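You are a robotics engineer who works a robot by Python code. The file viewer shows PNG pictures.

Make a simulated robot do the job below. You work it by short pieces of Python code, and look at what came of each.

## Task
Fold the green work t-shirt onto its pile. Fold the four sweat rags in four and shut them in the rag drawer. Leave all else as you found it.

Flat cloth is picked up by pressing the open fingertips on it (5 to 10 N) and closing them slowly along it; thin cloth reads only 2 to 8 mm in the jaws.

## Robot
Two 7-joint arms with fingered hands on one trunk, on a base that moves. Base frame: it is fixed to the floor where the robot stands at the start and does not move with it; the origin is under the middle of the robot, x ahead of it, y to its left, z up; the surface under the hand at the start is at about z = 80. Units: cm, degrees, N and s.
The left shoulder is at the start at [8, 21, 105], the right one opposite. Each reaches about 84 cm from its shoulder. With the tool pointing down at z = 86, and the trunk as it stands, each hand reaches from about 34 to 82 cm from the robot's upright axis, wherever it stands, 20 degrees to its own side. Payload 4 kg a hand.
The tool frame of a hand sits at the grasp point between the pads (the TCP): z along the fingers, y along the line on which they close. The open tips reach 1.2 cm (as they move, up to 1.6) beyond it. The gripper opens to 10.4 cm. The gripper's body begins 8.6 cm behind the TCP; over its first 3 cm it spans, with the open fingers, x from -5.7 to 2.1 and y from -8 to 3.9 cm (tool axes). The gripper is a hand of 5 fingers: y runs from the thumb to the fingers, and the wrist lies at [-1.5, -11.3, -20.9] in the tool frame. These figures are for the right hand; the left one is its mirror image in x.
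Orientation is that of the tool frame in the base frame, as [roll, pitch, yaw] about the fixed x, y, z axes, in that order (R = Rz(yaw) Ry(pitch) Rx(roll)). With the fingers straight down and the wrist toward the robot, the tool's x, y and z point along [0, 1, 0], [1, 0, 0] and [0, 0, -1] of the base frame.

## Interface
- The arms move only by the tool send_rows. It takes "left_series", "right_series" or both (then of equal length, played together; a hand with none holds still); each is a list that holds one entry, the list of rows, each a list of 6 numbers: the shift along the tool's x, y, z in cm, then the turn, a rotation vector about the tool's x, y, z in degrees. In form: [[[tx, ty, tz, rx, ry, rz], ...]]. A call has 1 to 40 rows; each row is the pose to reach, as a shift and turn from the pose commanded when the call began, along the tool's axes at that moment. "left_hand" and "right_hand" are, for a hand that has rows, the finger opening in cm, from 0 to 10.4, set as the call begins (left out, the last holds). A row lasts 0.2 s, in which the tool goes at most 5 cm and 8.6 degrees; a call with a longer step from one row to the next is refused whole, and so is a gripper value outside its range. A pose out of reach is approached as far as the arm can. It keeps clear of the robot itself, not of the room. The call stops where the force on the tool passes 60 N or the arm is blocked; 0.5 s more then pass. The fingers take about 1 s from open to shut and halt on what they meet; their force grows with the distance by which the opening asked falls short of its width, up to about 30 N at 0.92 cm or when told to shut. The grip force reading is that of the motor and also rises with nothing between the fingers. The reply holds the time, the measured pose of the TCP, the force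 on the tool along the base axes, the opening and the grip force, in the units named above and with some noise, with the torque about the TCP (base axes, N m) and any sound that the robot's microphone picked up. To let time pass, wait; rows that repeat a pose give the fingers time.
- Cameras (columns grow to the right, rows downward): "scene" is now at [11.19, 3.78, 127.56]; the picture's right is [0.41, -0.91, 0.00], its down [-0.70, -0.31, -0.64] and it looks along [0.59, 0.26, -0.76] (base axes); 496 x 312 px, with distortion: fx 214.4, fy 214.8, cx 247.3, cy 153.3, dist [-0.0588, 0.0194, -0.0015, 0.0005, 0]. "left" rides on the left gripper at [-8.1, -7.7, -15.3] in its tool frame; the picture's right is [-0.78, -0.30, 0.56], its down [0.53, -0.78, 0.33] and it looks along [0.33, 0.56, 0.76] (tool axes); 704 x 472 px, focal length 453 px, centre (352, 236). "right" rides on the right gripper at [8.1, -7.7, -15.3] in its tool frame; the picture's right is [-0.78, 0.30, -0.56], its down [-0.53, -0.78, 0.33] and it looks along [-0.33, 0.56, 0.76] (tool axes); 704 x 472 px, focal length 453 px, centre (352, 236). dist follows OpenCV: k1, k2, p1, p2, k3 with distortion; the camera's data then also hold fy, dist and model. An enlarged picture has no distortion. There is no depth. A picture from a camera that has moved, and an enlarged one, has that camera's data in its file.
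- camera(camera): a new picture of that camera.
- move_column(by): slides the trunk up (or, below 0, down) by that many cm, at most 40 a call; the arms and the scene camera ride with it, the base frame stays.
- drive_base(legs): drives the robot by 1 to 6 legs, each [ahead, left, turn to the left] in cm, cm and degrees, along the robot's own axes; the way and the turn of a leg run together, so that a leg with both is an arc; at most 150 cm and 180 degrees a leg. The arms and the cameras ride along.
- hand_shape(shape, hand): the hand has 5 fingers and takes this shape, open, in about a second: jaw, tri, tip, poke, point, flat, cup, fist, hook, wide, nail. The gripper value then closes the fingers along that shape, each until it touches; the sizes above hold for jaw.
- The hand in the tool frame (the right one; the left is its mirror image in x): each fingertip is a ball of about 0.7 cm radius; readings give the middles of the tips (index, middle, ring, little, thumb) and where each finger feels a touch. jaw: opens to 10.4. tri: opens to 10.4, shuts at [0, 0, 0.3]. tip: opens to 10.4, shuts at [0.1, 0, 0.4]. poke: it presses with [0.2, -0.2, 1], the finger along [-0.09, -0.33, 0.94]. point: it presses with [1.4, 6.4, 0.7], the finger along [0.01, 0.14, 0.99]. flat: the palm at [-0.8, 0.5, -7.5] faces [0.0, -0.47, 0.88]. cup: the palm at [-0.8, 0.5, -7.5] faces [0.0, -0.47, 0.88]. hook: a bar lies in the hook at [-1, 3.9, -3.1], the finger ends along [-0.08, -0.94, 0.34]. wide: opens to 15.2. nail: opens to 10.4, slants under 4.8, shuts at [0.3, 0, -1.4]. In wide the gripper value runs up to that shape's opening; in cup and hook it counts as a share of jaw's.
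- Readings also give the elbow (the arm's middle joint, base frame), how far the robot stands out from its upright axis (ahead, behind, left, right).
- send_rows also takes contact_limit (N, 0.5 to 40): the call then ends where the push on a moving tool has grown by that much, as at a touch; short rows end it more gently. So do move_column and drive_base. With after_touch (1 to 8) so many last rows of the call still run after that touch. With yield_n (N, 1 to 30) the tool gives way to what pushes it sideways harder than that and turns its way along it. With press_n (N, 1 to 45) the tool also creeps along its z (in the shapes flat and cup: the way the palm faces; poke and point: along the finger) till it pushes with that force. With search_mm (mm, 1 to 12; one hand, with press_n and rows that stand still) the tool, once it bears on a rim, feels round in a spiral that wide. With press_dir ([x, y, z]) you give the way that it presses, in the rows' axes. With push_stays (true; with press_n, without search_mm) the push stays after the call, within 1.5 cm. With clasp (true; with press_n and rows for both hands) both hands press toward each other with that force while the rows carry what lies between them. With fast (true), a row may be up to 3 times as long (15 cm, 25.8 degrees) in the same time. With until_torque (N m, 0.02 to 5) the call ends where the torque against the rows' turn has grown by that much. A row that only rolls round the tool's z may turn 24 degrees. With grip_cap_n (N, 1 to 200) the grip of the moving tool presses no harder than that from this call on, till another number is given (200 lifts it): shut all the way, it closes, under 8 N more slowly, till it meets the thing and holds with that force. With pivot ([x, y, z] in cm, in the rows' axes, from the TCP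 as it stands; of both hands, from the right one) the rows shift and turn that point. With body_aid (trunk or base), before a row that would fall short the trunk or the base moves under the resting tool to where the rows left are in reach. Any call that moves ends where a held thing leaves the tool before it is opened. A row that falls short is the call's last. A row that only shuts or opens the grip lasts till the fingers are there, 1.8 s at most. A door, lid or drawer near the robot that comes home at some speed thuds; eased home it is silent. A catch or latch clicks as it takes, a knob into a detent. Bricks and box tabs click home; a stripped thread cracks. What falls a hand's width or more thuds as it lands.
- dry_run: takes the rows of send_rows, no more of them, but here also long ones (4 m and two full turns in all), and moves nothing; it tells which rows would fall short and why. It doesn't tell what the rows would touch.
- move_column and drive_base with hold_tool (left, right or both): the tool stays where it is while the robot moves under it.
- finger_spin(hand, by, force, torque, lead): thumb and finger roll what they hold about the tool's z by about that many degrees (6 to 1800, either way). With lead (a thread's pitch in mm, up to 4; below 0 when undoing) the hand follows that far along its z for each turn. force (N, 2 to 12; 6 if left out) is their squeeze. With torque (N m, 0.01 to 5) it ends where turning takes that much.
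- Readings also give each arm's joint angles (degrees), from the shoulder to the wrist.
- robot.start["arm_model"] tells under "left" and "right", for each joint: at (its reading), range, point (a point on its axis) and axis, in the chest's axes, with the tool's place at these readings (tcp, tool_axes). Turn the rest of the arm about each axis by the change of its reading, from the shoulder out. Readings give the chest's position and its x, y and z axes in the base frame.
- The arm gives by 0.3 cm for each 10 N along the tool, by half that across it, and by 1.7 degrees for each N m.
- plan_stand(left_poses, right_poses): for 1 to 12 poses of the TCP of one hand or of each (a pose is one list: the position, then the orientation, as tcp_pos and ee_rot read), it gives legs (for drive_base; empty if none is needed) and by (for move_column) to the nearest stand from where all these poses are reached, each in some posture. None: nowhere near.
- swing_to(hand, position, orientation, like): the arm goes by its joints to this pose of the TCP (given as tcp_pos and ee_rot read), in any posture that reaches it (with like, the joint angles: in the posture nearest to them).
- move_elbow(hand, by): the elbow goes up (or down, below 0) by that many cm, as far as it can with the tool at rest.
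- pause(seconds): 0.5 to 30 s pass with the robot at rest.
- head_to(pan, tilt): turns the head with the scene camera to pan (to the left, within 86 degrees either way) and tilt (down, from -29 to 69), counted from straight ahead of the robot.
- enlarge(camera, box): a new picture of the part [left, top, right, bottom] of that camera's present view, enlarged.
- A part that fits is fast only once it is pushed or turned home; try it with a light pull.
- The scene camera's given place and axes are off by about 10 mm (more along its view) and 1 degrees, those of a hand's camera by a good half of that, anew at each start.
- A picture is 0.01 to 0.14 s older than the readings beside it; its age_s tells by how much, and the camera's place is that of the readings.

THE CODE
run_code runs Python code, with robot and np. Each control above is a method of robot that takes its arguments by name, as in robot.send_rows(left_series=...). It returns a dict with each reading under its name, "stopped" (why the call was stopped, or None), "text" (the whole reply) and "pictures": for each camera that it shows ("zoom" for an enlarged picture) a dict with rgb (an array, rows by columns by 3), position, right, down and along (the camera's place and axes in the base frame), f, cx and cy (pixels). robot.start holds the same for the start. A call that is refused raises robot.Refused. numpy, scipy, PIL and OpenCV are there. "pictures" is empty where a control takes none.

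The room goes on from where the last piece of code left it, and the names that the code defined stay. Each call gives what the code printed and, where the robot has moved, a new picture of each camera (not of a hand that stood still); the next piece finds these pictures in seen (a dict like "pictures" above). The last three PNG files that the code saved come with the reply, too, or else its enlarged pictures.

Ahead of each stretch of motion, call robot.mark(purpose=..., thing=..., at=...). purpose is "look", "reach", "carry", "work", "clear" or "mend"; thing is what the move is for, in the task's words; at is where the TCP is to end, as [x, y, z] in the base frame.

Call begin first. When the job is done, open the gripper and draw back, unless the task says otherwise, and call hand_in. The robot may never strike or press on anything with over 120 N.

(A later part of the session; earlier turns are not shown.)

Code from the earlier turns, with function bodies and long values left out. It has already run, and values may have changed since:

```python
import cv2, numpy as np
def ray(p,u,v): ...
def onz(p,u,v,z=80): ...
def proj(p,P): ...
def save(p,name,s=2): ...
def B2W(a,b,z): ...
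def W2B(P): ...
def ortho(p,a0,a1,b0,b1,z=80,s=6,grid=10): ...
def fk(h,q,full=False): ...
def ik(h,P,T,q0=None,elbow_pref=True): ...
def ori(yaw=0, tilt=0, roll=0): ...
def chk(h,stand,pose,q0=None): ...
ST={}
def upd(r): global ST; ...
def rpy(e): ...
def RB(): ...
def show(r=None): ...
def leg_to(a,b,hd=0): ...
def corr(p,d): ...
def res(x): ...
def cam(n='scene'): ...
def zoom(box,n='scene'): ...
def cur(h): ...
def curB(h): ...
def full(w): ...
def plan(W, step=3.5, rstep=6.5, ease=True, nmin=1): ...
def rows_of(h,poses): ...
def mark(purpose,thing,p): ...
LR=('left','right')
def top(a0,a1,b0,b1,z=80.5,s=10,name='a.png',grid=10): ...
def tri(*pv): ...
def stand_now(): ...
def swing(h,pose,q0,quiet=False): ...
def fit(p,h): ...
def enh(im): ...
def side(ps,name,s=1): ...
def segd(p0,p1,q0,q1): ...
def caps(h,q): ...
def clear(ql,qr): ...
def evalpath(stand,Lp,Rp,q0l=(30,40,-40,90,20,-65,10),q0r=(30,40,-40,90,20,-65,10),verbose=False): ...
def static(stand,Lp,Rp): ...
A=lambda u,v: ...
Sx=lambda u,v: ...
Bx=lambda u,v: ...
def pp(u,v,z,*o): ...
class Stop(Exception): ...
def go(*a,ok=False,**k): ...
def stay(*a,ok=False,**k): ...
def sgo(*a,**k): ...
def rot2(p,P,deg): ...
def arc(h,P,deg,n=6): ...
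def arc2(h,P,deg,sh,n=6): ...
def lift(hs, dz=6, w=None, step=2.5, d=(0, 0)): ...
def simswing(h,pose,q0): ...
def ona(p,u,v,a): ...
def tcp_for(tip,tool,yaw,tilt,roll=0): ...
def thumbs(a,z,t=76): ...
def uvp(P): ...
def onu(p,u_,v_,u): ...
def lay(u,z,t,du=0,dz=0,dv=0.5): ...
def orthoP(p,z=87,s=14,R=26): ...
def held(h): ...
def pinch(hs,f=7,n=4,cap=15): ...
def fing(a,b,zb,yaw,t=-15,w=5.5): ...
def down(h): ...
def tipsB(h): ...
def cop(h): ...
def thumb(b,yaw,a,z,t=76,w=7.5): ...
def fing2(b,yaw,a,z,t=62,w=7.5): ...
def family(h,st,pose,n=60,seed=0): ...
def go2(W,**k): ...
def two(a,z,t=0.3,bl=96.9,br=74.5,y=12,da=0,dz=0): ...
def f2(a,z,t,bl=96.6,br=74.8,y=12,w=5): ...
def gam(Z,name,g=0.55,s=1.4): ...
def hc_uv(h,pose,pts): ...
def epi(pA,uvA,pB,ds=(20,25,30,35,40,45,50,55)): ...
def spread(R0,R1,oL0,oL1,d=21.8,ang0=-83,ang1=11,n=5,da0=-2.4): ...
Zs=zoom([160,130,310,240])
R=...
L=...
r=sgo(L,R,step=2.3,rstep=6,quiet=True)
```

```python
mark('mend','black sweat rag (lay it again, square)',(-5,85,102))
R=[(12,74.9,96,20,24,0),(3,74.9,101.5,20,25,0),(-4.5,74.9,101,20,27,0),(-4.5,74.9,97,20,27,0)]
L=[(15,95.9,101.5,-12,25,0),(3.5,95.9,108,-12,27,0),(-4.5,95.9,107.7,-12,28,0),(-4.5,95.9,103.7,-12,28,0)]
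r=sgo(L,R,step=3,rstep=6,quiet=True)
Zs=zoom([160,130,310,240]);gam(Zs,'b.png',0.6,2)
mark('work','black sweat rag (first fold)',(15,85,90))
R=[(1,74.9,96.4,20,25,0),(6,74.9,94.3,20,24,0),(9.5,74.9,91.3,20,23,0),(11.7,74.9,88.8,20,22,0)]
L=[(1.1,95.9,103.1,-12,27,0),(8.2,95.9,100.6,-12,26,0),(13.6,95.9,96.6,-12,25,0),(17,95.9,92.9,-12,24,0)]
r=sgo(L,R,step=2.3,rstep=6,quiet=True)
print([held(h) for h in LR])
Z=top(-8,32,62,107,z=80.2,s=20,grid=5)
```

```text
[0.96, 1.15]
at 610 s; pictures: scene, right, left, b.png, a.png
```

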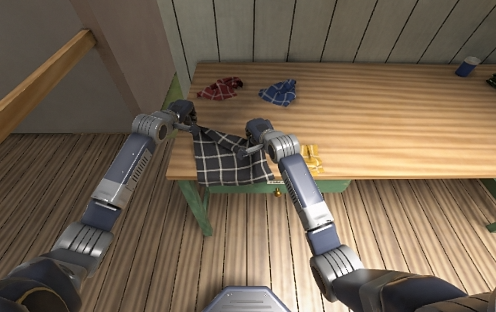

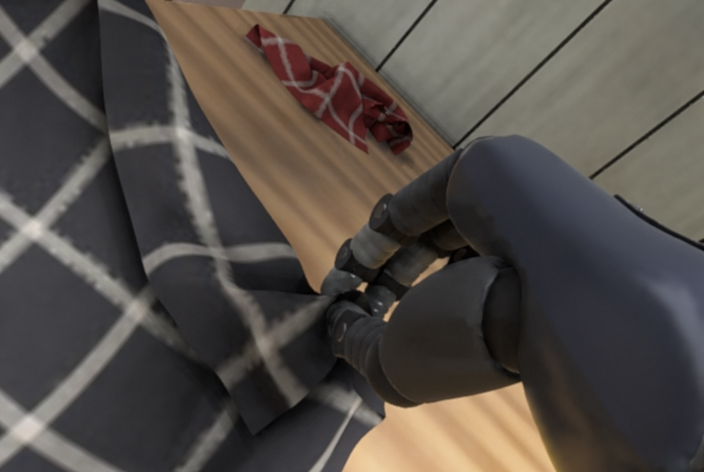

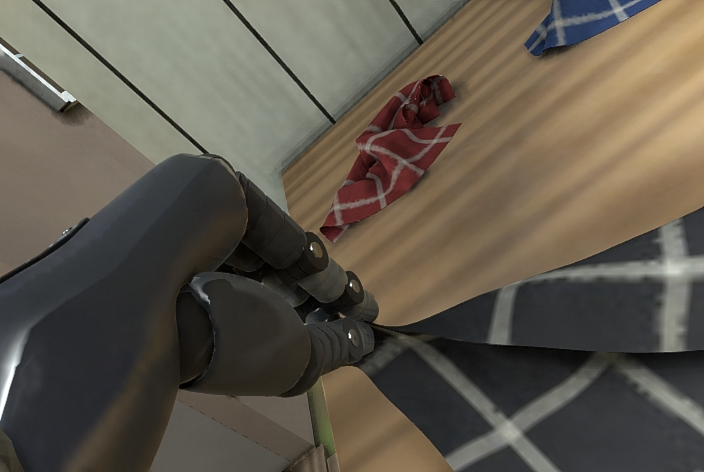

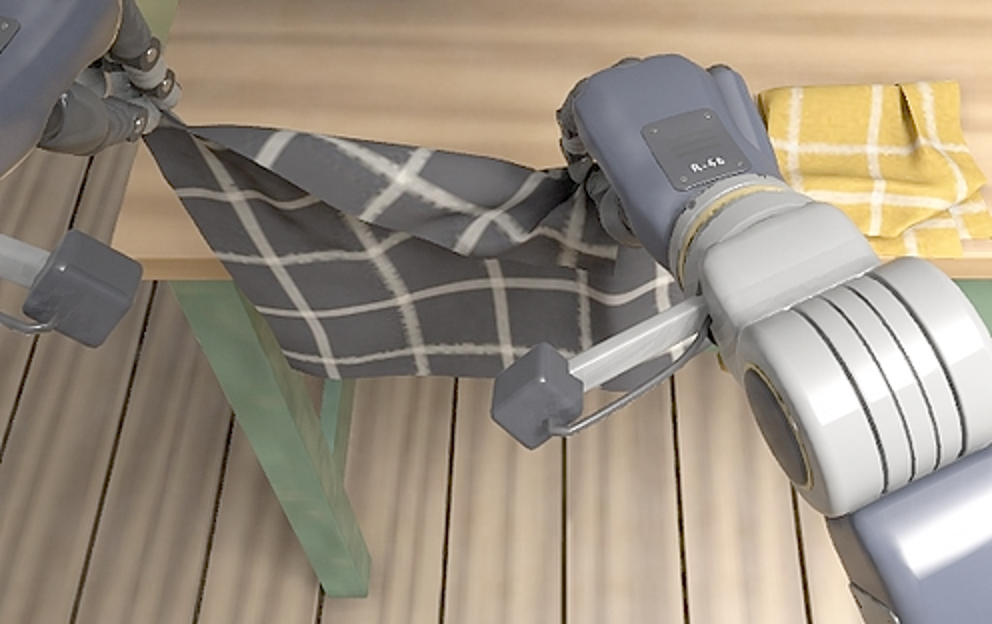

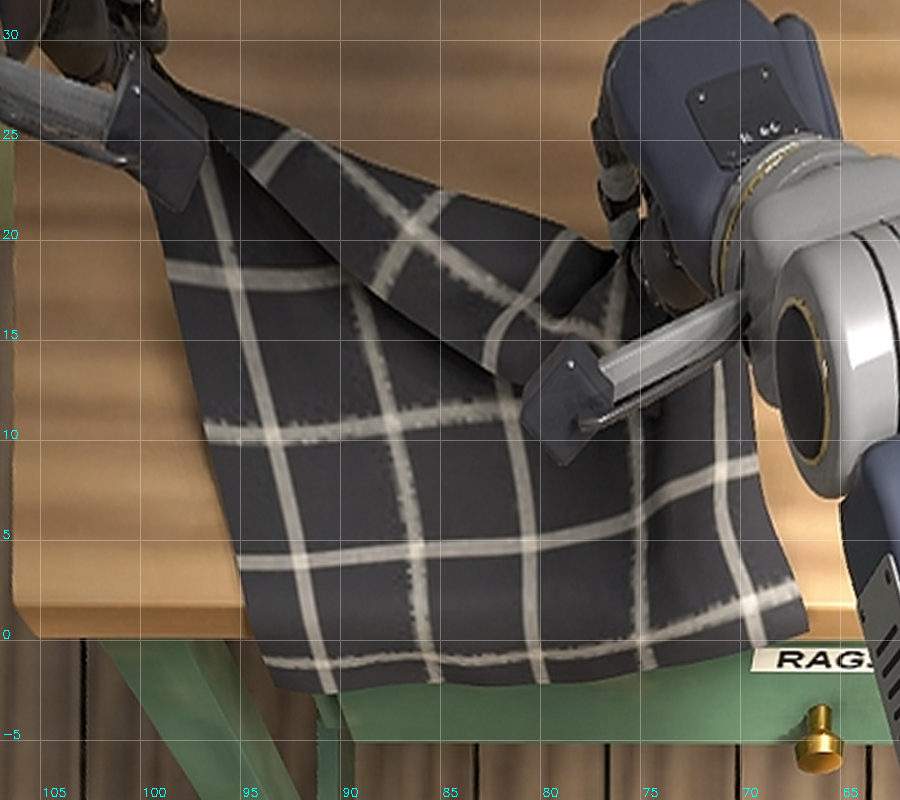

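```python
R=[(12,74.6,88.5,40,18,-8),(9.5,74,88,62,10,-18),(6.8,73.4,86.5,72,8,-22),(5.8,73.2,84.3,75,6,-25)]
L=[(13,95.5,93,-12,26,0),(6,94,91,-10,32,0),(0.5,92.8,87,-8,40,0),(-1.6,92.2,83.5,-6,46,0)]
r=sgo(L,R,step=2.2,rstep=6,quiet=True)
print([held(h) for h in LR])
Z=top(-8,24,62,107,z=80.6,s=20,grid=5)
```

```text
[0.96, 0.97]
at 615 s; pictures: scene, right, left, a.png
```

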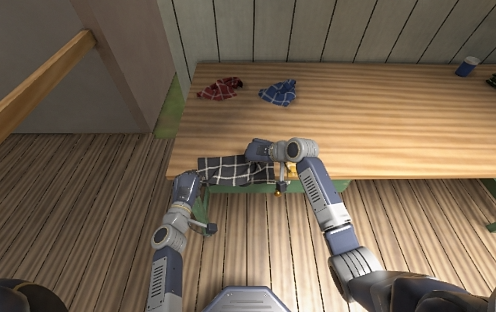

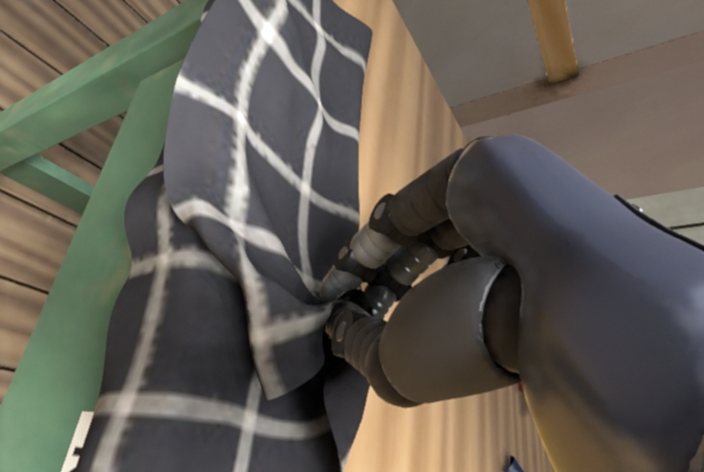

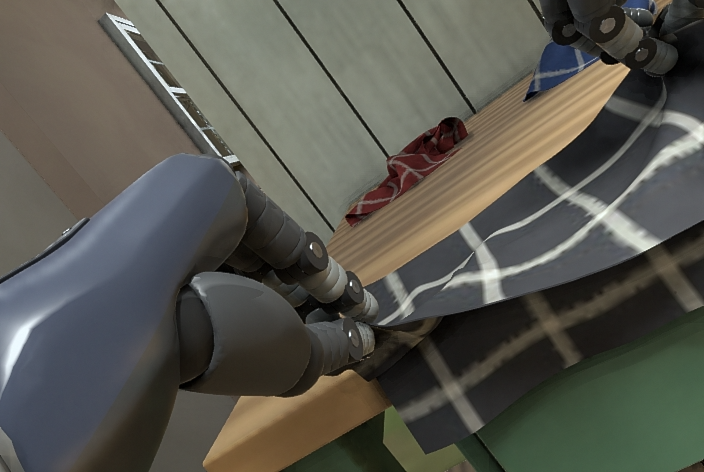

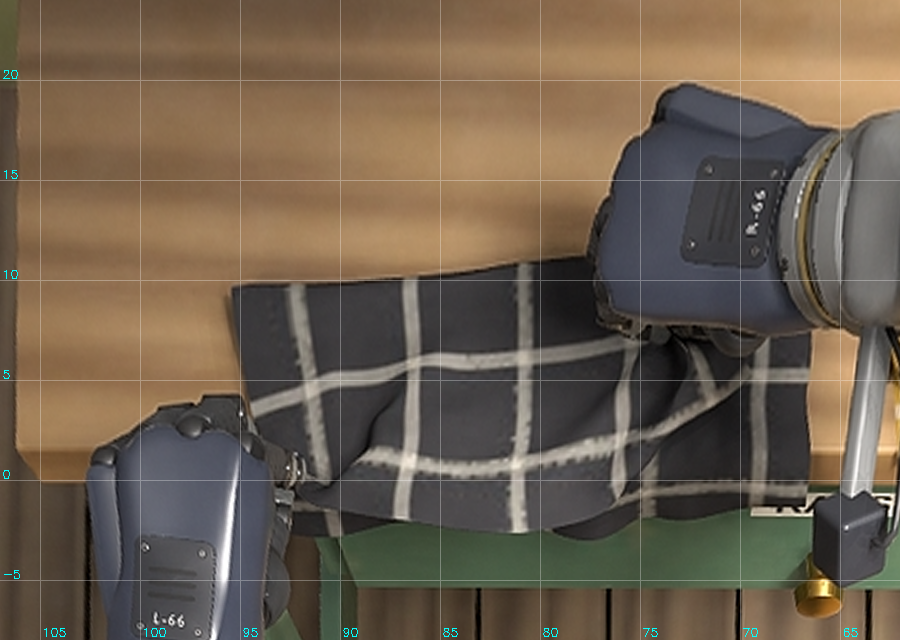

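```python
r=sgo([(-1.9,91.4,81.6,-6,48,0)],[(4.3,72.2,83.2,78,4,-15)],step=1.2,rstep=5,quiet=True)
t=tcp_for((4.6,74.0,81.5),(0,3.7,0.4),82,-6,-8);print(np.round(t,1))
r=go(right=[(t[0],t[1],83.2,*t[3:])],rh=6,step=1.2,quiet=True,ok=True);print(r['stopped'],tipsB('right'))
Z=top(-8,24,62,107,z=80.6,s=20,grid=5)
```

```text
[ 4.  70.4 82.3 82.  -6.  -8. ]
None [[ 4.1 74.  82.4]
 [ 5.7 73.9 82.6]
 [ 7.4 73.8 83.3]
 [ 8.6 73.9 84.7]
 [ 3.6 66.7 83.3]]
at 618 s; pictures: scene, right, left, a.png
```

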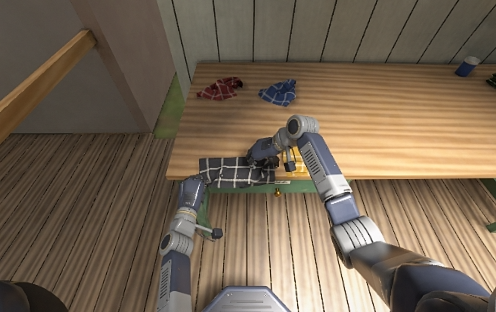

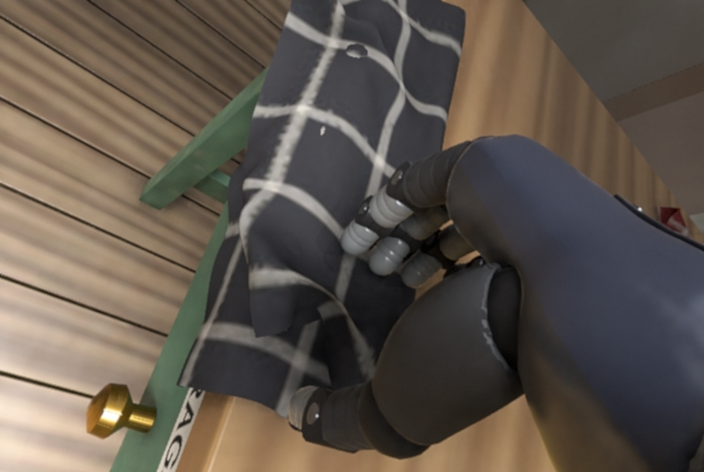

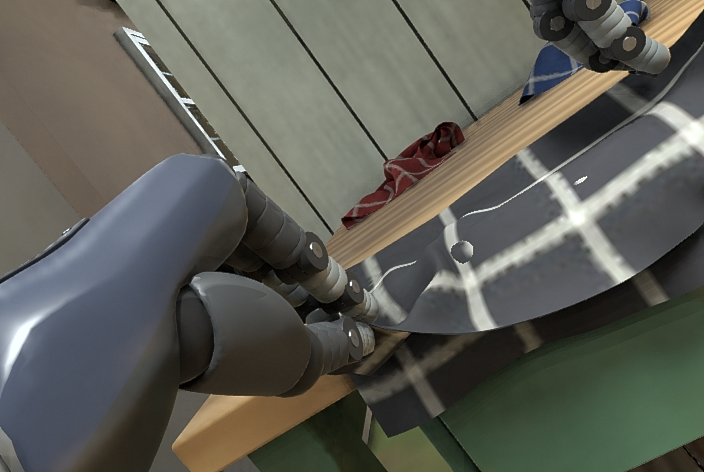

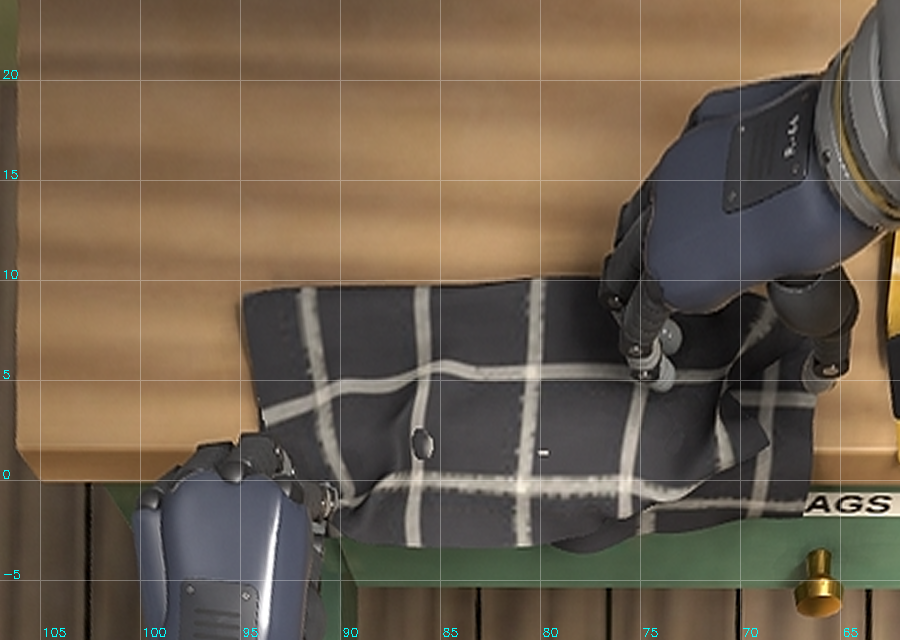

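```python
t=tcp_for((4.8,75.5,81.3),(0,3.7,0.4),86,-9,-2)
r=go(right=[(t[0],t[1],t[2]+1,*t[3:]),t],step=1.2,quiet=True,ok=True)
r=stay(['right'],3,press_n=5,quiet=True,ok=True);print(tipsB('right')[[0,1,4]],ST['right_wrist_force'])
mark('clear','black sweat rag',(4.5,89.5,83))
L=[(-3.5,93.5,81.5,-10,46,0),(-4,96,86,-25,32,0),(1,93,88,-58,12,0),(4.6,89.8,84.5,-86,2,0),(4.6,89.5,81.9,-88,1,0)]
r=sgo(left=L,lh=5,step=2.6,rstep=7.5,quiet=True,ok=True);print(r['stopped'])
Z=top(-8,24,62,107,z=80.6,s=20,grid=5)
```

```text
[[ 4.2 75.4 80.8]
 [ 5.9 75.4 80.8]
 [ 4.3 68.1 82.1]] [-0.7, 0.9, 2.3]
None
at 624 s; pictures: scene, right, left, a.png
```

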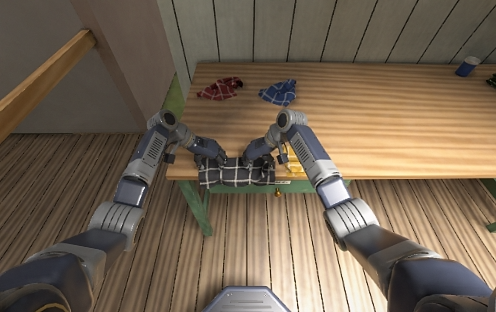

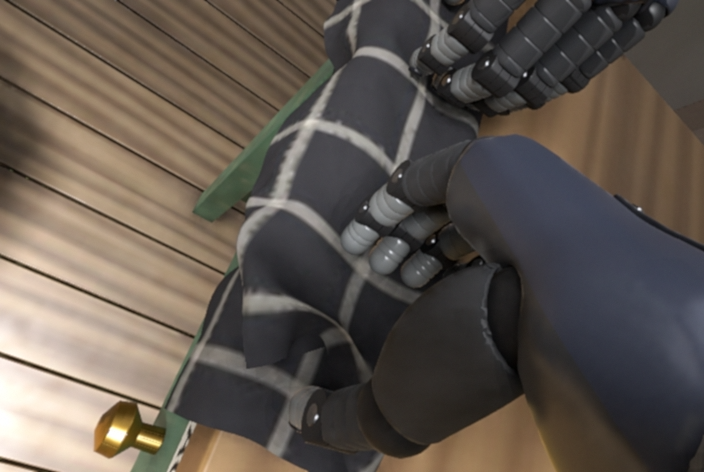

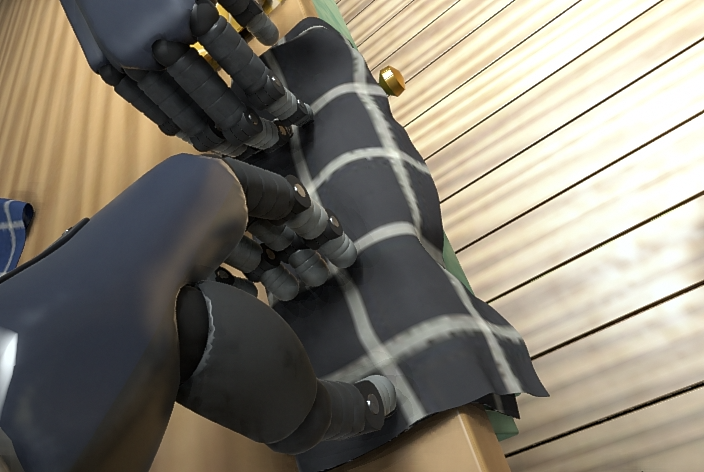

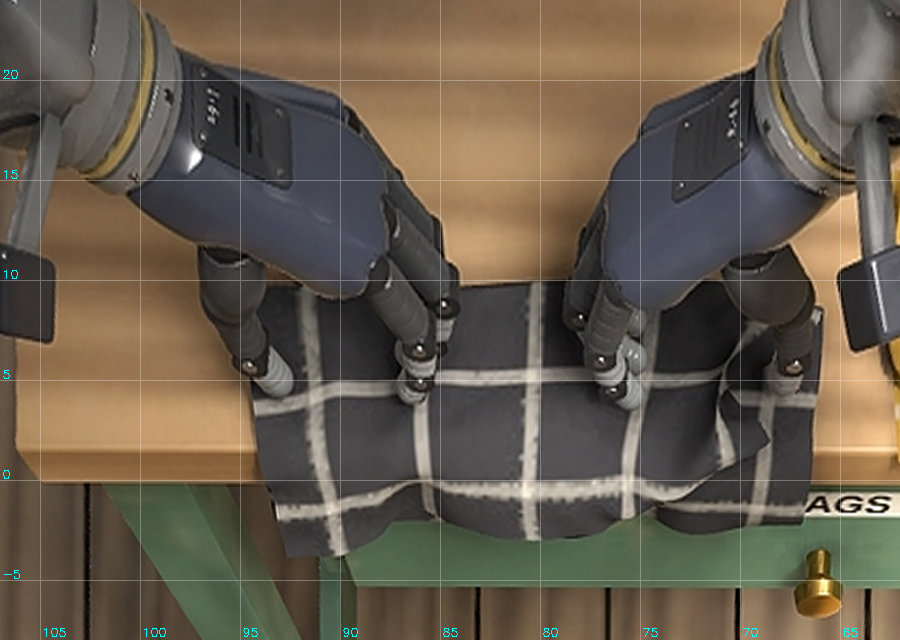

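```python
mark('work','black sweat rag (slide it onto the bench)',(13,83,81))
stay(LR,4,press_n=6,quiet=True);cl,cr=curB('left'),curB('right')
r=sgo([(cl[0]+8.6,cl[1]+0.8,*cl[2:])],[(cr[0]+7.8,cr[1]+0.6,*cr[2:])],step=1.6,press_n=6,quiet=True)
print(cop('left'),cop('right'))
mark('reach','black sweat rag',(10.8,90.5,84))
cl,cr=curB('left'),curB('right')
r=sgo([(cl[0],cl[1],84,-88,1,0),(11.5,90.5,84.5,-88,1,0),(11,90.5,84,-88,1,0)],[(cr[0],cr[1],85,*cr[3:]),(6,62,91,50,8,0),(-4,54,94,20,20,0)],step=3,rstep=7.5,quiet=True,ok=True);print(r['stopped'])
Z=top(-4,24,62,107,z=80.4,s=20,grid=5)
```

```text
Traceback (most recent call last):
  File "code171", line 3, in <module>
    r=sgo([(cl[0]+8.6,cl[1]+0.8,*cl[2:])],[(cr[0]+7.8,cr[1]+0.6,*cr[2:])],step=1.6,press_n=6,quiet=True)
  File "code47", line 17, in sgo
    if 'every row' not in d['text']: raise Stop(d['text'].split('\n')[0]+' / '+d['text'].split('\n')[1][:300])
                                     ^^^^^^^^^^^^^^^^^^^^^^^^^^^^^^^^^^^^^^^^^^^^^^^^^^^^^^^^^^^^^^^^^^^^^^^^^
Stop: left hand would fall short: row 6, 7, 8 (row 6: joint 4 at its end (1 is at the shoulder); short by 0.9 cm and 0.0 degrees; the last pose is in reach with the trunk moved by -10.0 cm; with body_aid the robot looks for a place from which the rows are in reach) / right hand would fall short: row 8 (row 8: joint 4 at its end (1 is at the shoulder); short by 0.3 cm and 0.0 degrees; the last pose is in reach with the trunk moved by -5.0 cm; with body_aid the robot looks for a place from which the rows are in reach)
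at 625 s; pictures: scene, left
```

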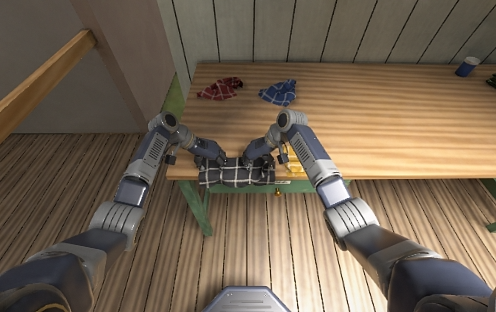

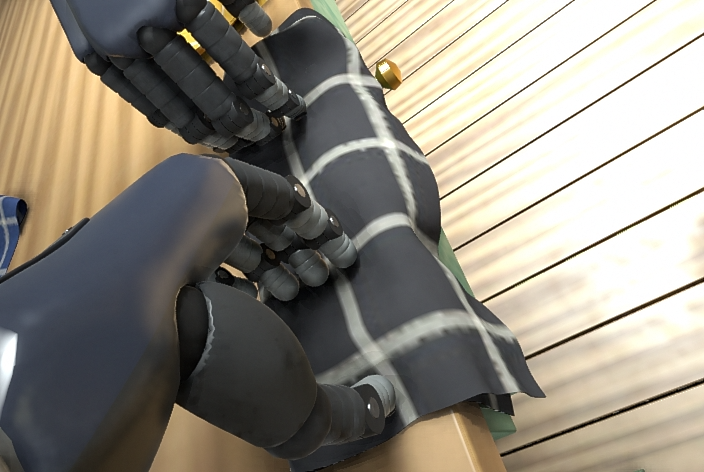

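```python
print(ST['left_wrist_force'],ST['right_wrist_force'])
r=upd(robot.drive_base(legs=[[8.3,0.7,0]]));print(r['stopped'],stand_now(),curB('left'),curB('right'),ST['left_wrist_force'],ST['right_wrist_force'])
Z=top(-4,24,62,107,z=80.4,s=20,grid=5)
```

```text
[-0.2, 0.6, 3.9] [-0.8, -0.2, 7.4]
None (np.float64(-43.31051916948487), np.float64(77.48266866058508), np.float64(-0.14999999999999858), np.float64(123.65)) [ 13.07  90.06  81.08 -87.95   0.5    0.3 ] [12.97 72.36 81.65 85.85 -8.8  -2.1 ] [-0.7, -0.4, 5.6] [-0.6, -1.3, 7.7]
at 627 s; pictures: scene, right, left, a.png
```

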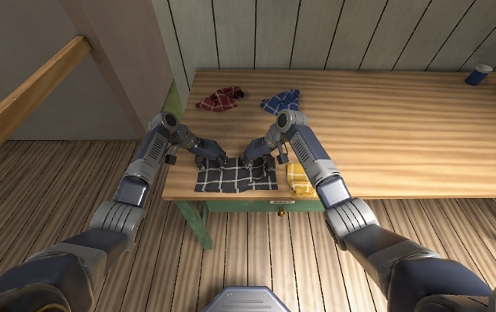

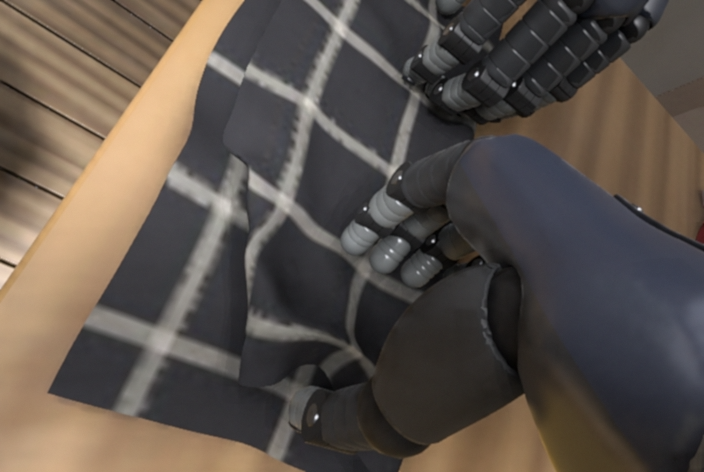

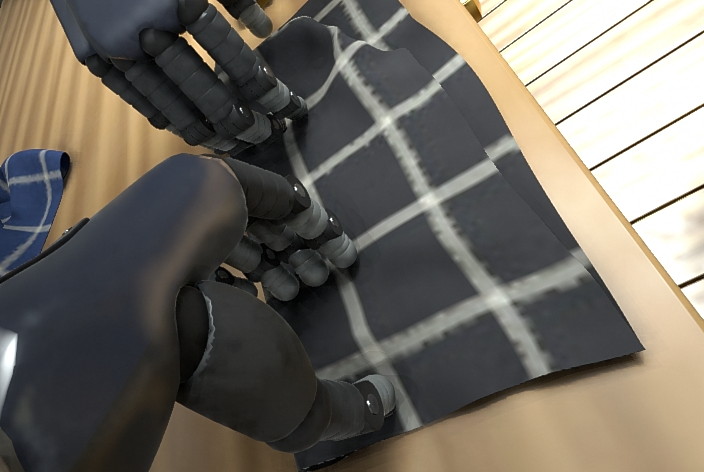

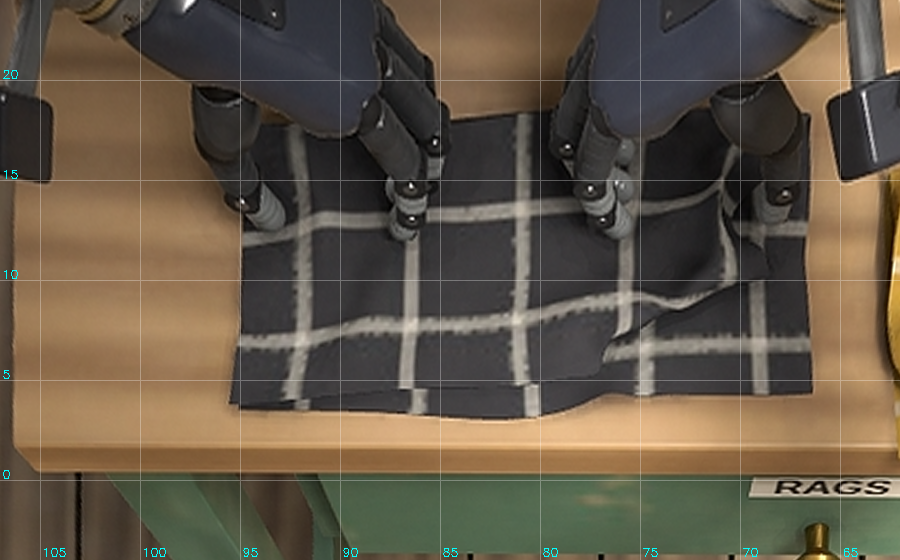

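```python
mark('reach','black sweat rag',(10.5,90.7,81.5))
cl,cr=curB('left'),curB('right')
r=sgo([(cl[0],cl[1],83.5,-88,1,0),(11,90.6,83.5,-89,1,0),(10.5,90.7,81.7,-90,0.7,0)],[(cr[0],cr[1],85.5,*cr[3:]),(9,62,91,55,6,0),(2,52,94,25,16,0)],step=3,rstep=7.5,quiet=True,ok=True);print(r['stopped'])
r=stay(['left'],5,press_n=9,quiet=True);print(curB('left'),cop('left'),ST['left_fingertips'])
```

```text
None
[ 10.59  90.75  80.99 -89.85   0.4    0.4 ] (array([ 0.1, -3.7]), np.float64(10.9)) [[-0.64, 3.19, 0.33], [1.08, 3.26, 0.27], [2.71, 3.14, 0.16], [4.2, 3.39, -1.22], [-0.05, -3.34, 0.22]]
at 632 s; pictures: scene, right, left
```

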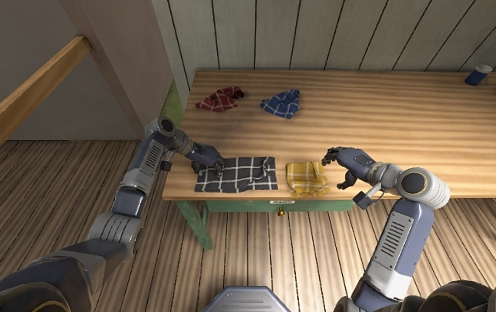

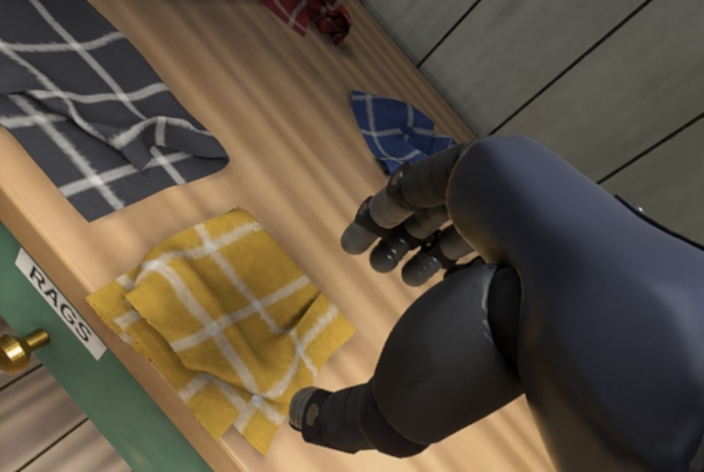

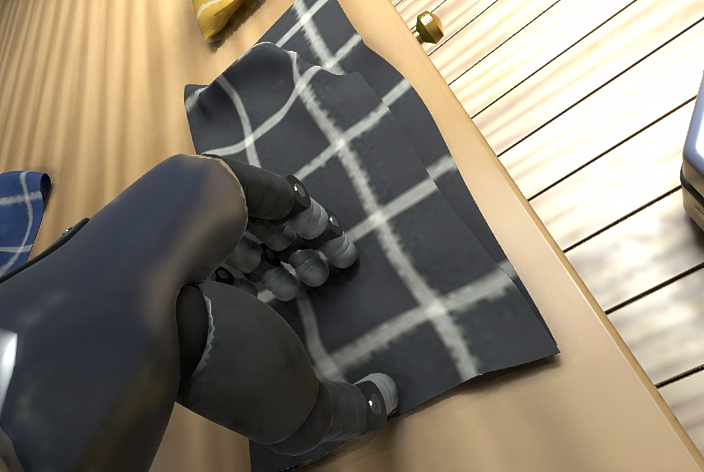

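```python
c=curB('left')
r=go(left=[(c[0],c[1],c[2],-90,-0.8,0)],nmin=3,press_n=10,quiet=True);print(curB('left'),cop('left'))
mark('work','black sweat rag (second fold)',(2,84,83))
r=stay(['left'],10,w=0,press_n=10,grip_cap_n=7.5,quiet=True);print(held('left'),ST['left_grasp_force'],cop('left'))
r=stay(['left'],2,w=0,grip_cap_n=13,quiet=True);print(held('left'),ST['left_grasp_force'])
r=sgo(left=[(10.5,90.5,84,-90,1),(10.5,89.5,87.5,-90,4)],step=1.5,quiet=True,ok=True)
print(r['stopped'],held('left'))
Zs=zoom([175,130,295,210]);gam(Zs,'b.png',0.6,2)
```

```text
[ 10.57  90.7   80.99 -90.15  -0.1   -0.2 ] (array([-0.3,  2.4]), np.float64(9.5))
1.58 7.4 (array([ 0.3, -0.9]), np.float64(8.8))
1.48 13.5
None 1.48
at 638 s; pictures: scene, left, b.png
```

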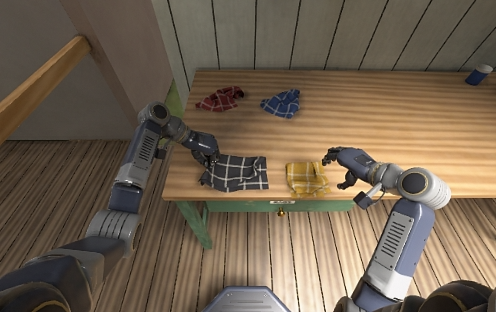

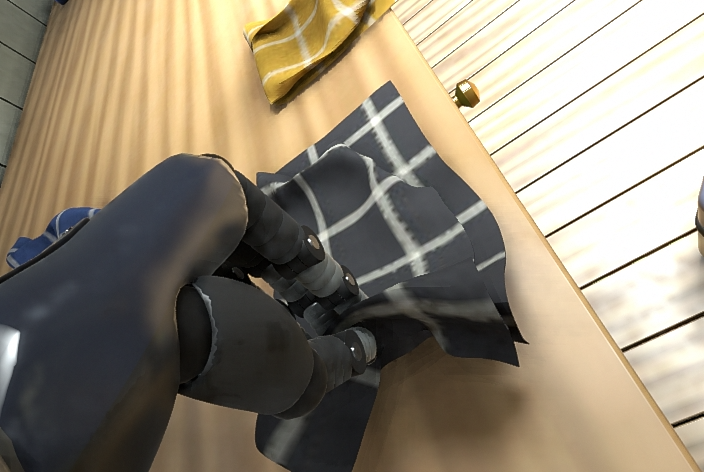

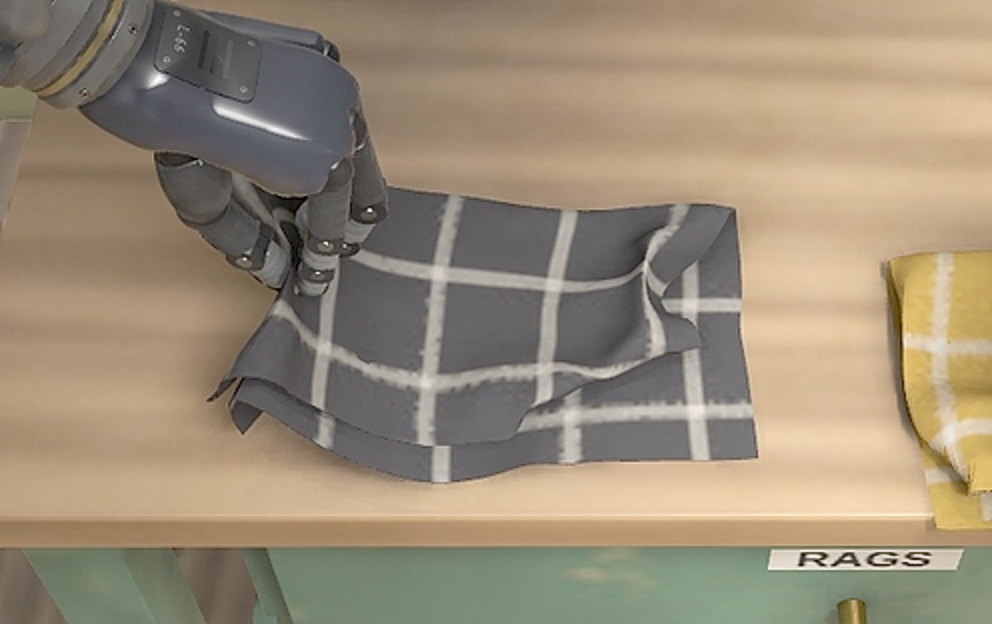

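```python
r=sgo(left=[(9.5,86,96,-82,9),(4,84,103.5,-55,18),(-3,84,104,-25,25),(-5,85,100,-3,28)],step=3,rstep=6.5,quiet=True)
print(held('left'),ST['left_grasp_force'])
Zs=zoom([170,150,290,250]);gam(Zs,'b.png',0.6,2)
gam(cam('right'),'a.png',0.6)
```

```text
1.54 12.6
at 643 s; pictures: scene, left, b.png, a.png
```

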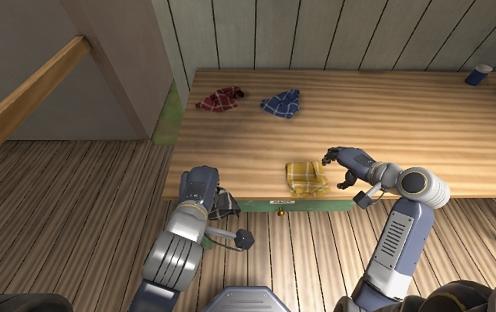

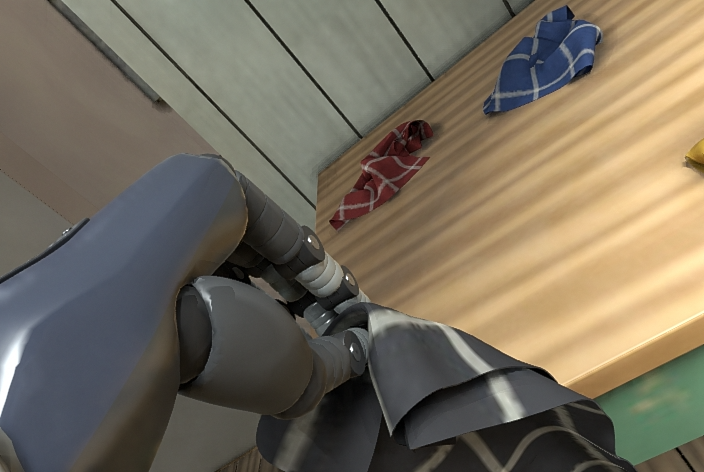

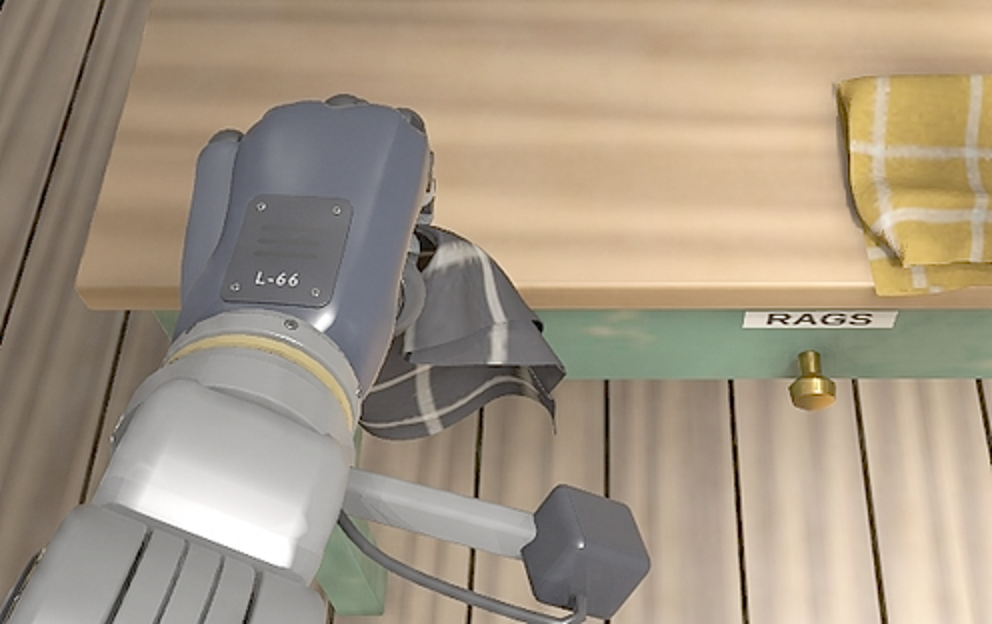

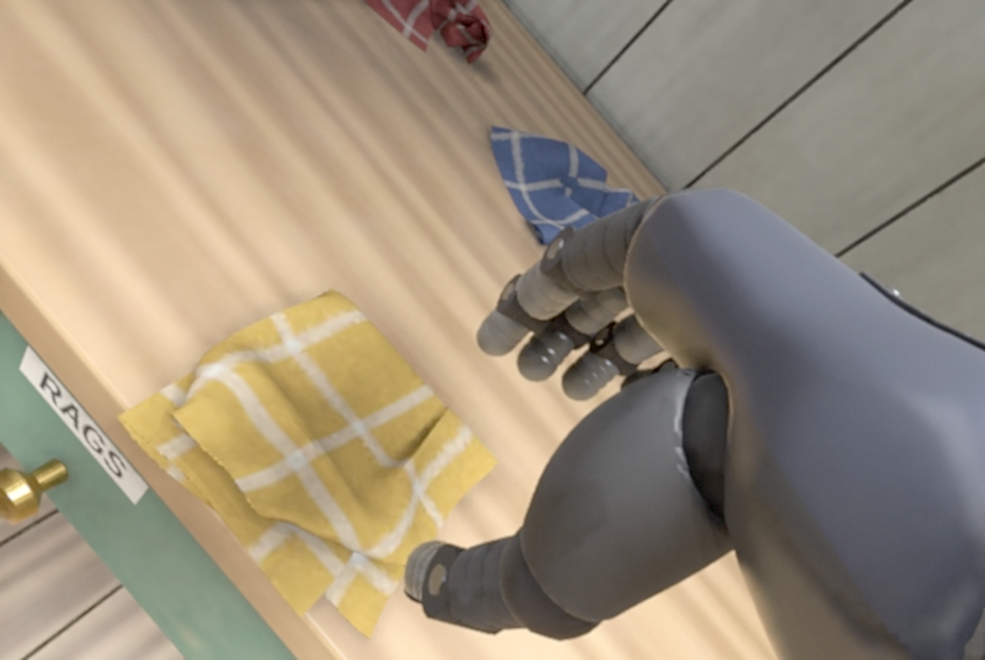

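```python
r=sgo(left=[(-2,85,98.8,-2,27),(2,85,98.2,-1,26),(7.5,85,96,0,24),(13,85,91.8,0,23),(17,85,88.8,0,22)],step=2.2,quiet=True)
print(held('left'))
Z=top(-8,30,68,102,z=80.3,s=22,grid=5)
gam(cam('right'),'b.png',0.6)
```

```text
1.54
at 647 s; pictures: scene, left, a.png, b.png
```

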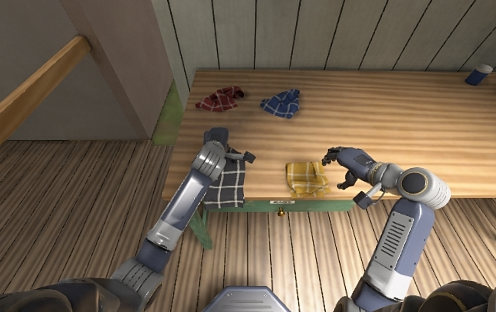

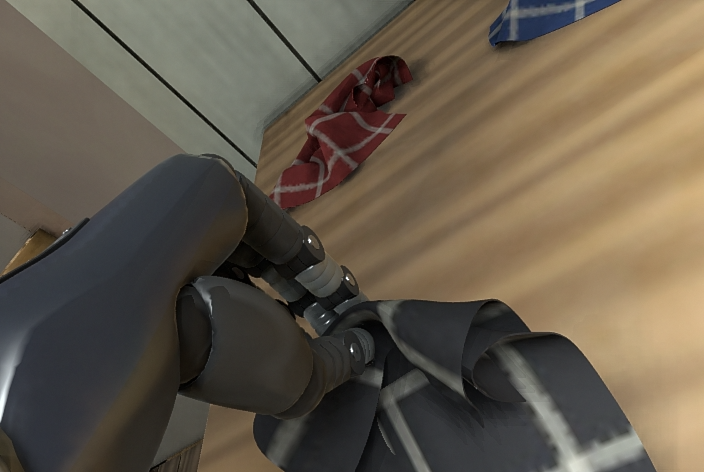

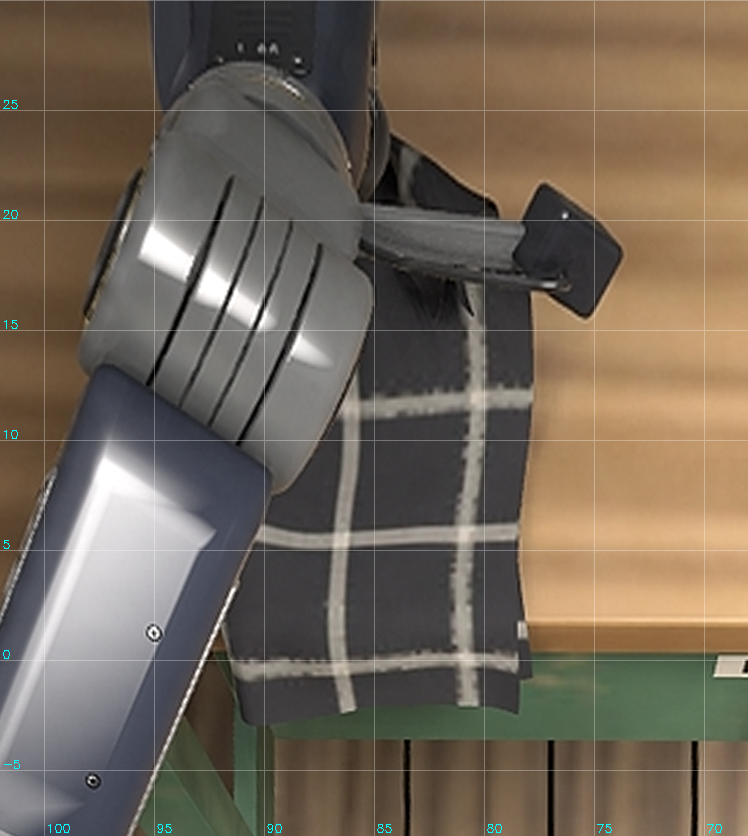

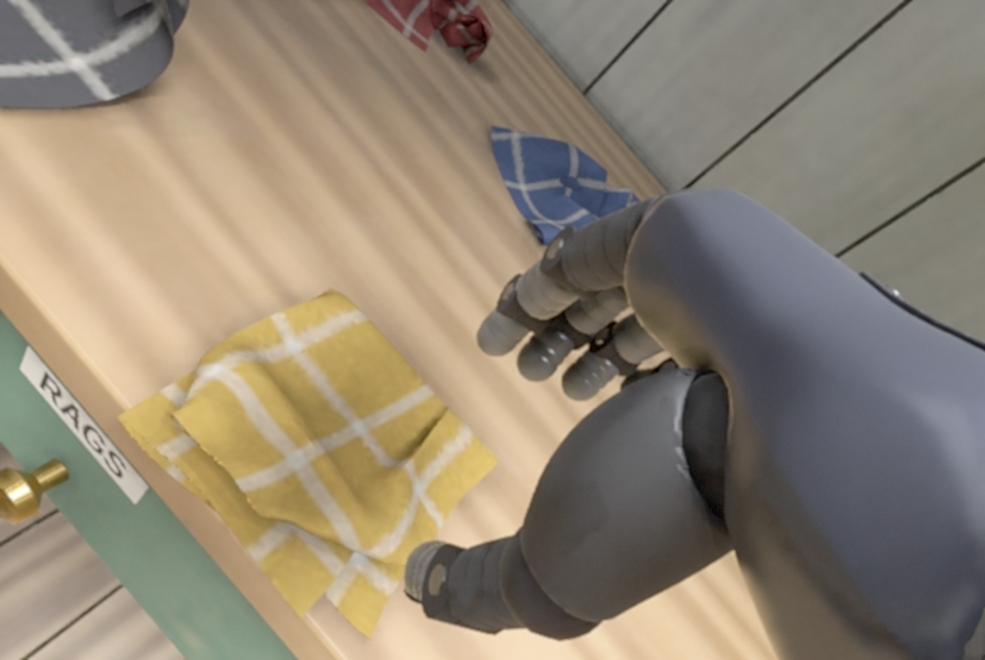

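```python
r=sgo(left=[(13.5,85,89,0,16),(8.5,85,88.3,0,10),(4,85,87,0,8),(2.6,85,85.3,0,8)],step=1.8,quiet=True)
print(held('left'))
Z=top(-8,22,68,102,z=81,s=22,grid=5)
```

```text
1.54
at 650 s; pictures: scene, left, a.png
```

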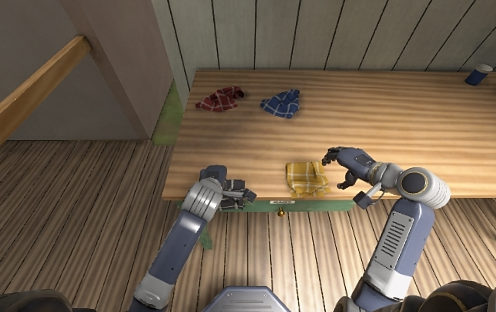

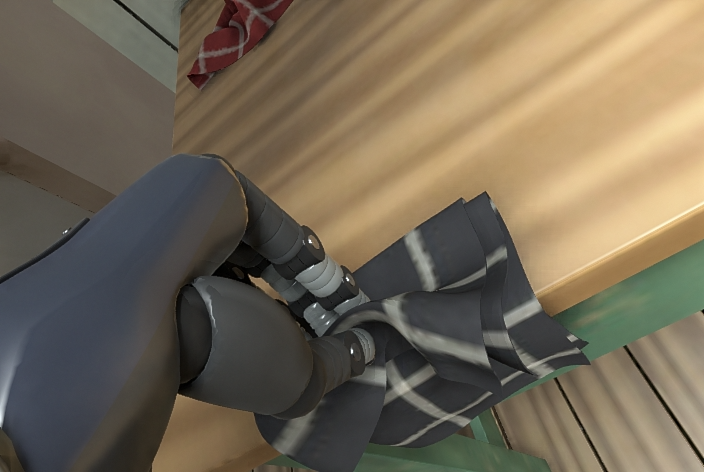

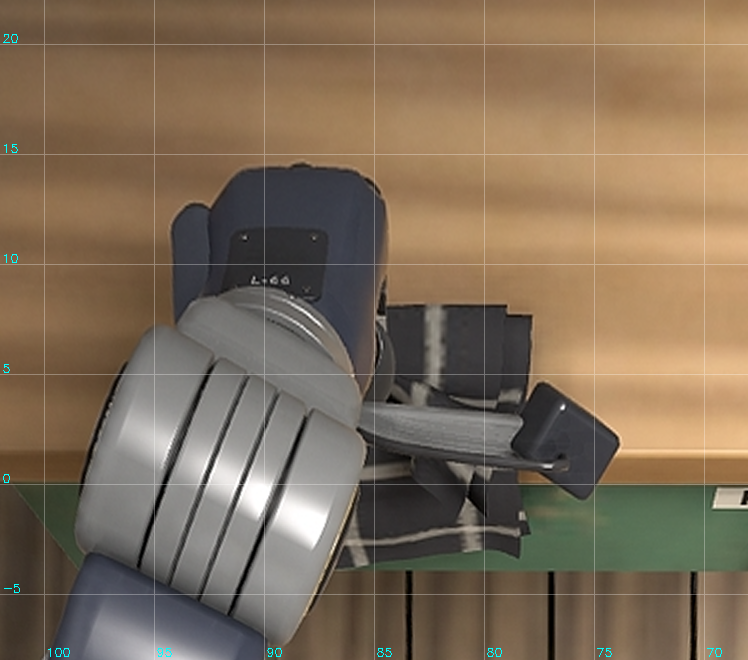

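```python
mark('mend','black sweat rag (draw the lower half on again)',(19,85,88.3))
r=sgo(left=[(6,85,88.5,0,10),(12,85,89.5,0,16),(18.8,85,88.3,0,18)],step=2,quiet=True)
Z=top(-8,30,68,102,z=80.3,s=22,grid=5)
```

```text
at 653 s; pictures: scene, left, a.png
```

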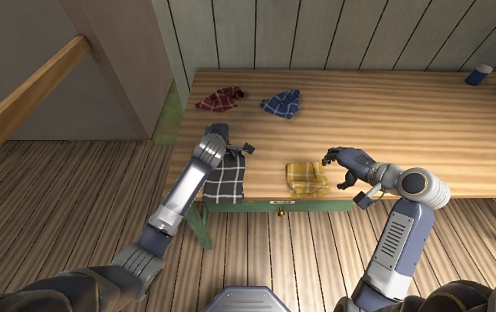

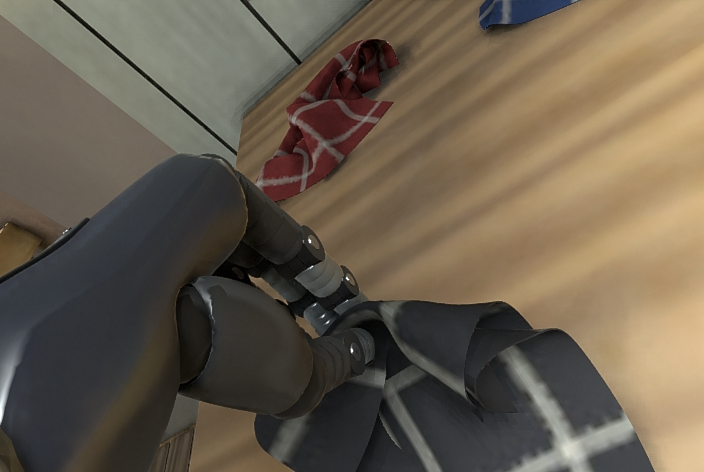

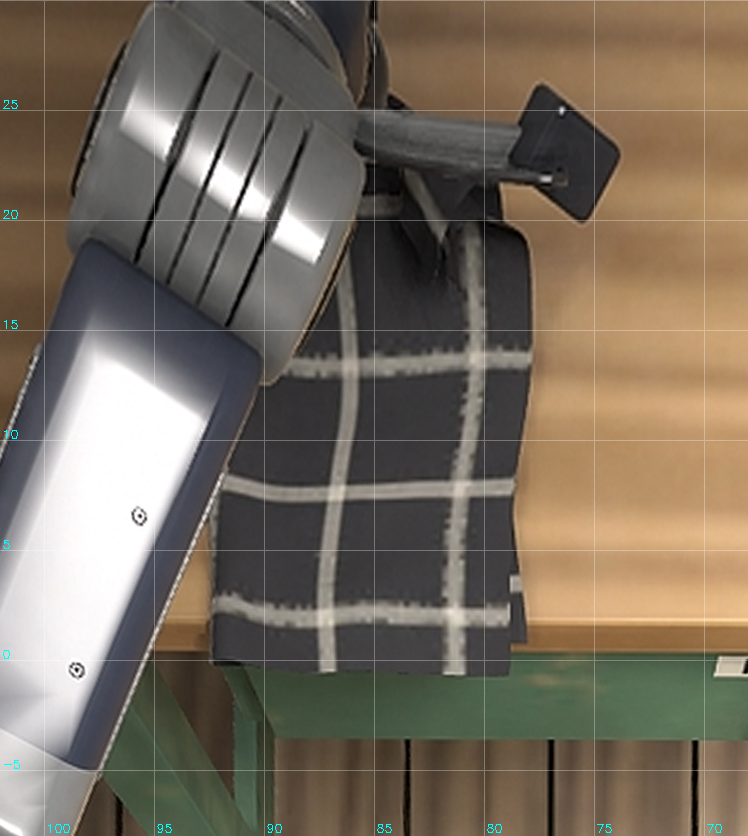

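```python
mark('work','black sweat rag (second fold)',(4.3,85,84.3))
r=sgo(left=[(15.5,85,88.6,0,15),(10.5,85,88,0,12),(6.3,85,86.5,0,14),(4.3,85,84.6,0,22)],step=1.8,quiet=True)
Z=top(-8,22,68,102,z=81,s=22,grid=5)
```

```text
at 656 s; pictures: scene, left, a.png
```

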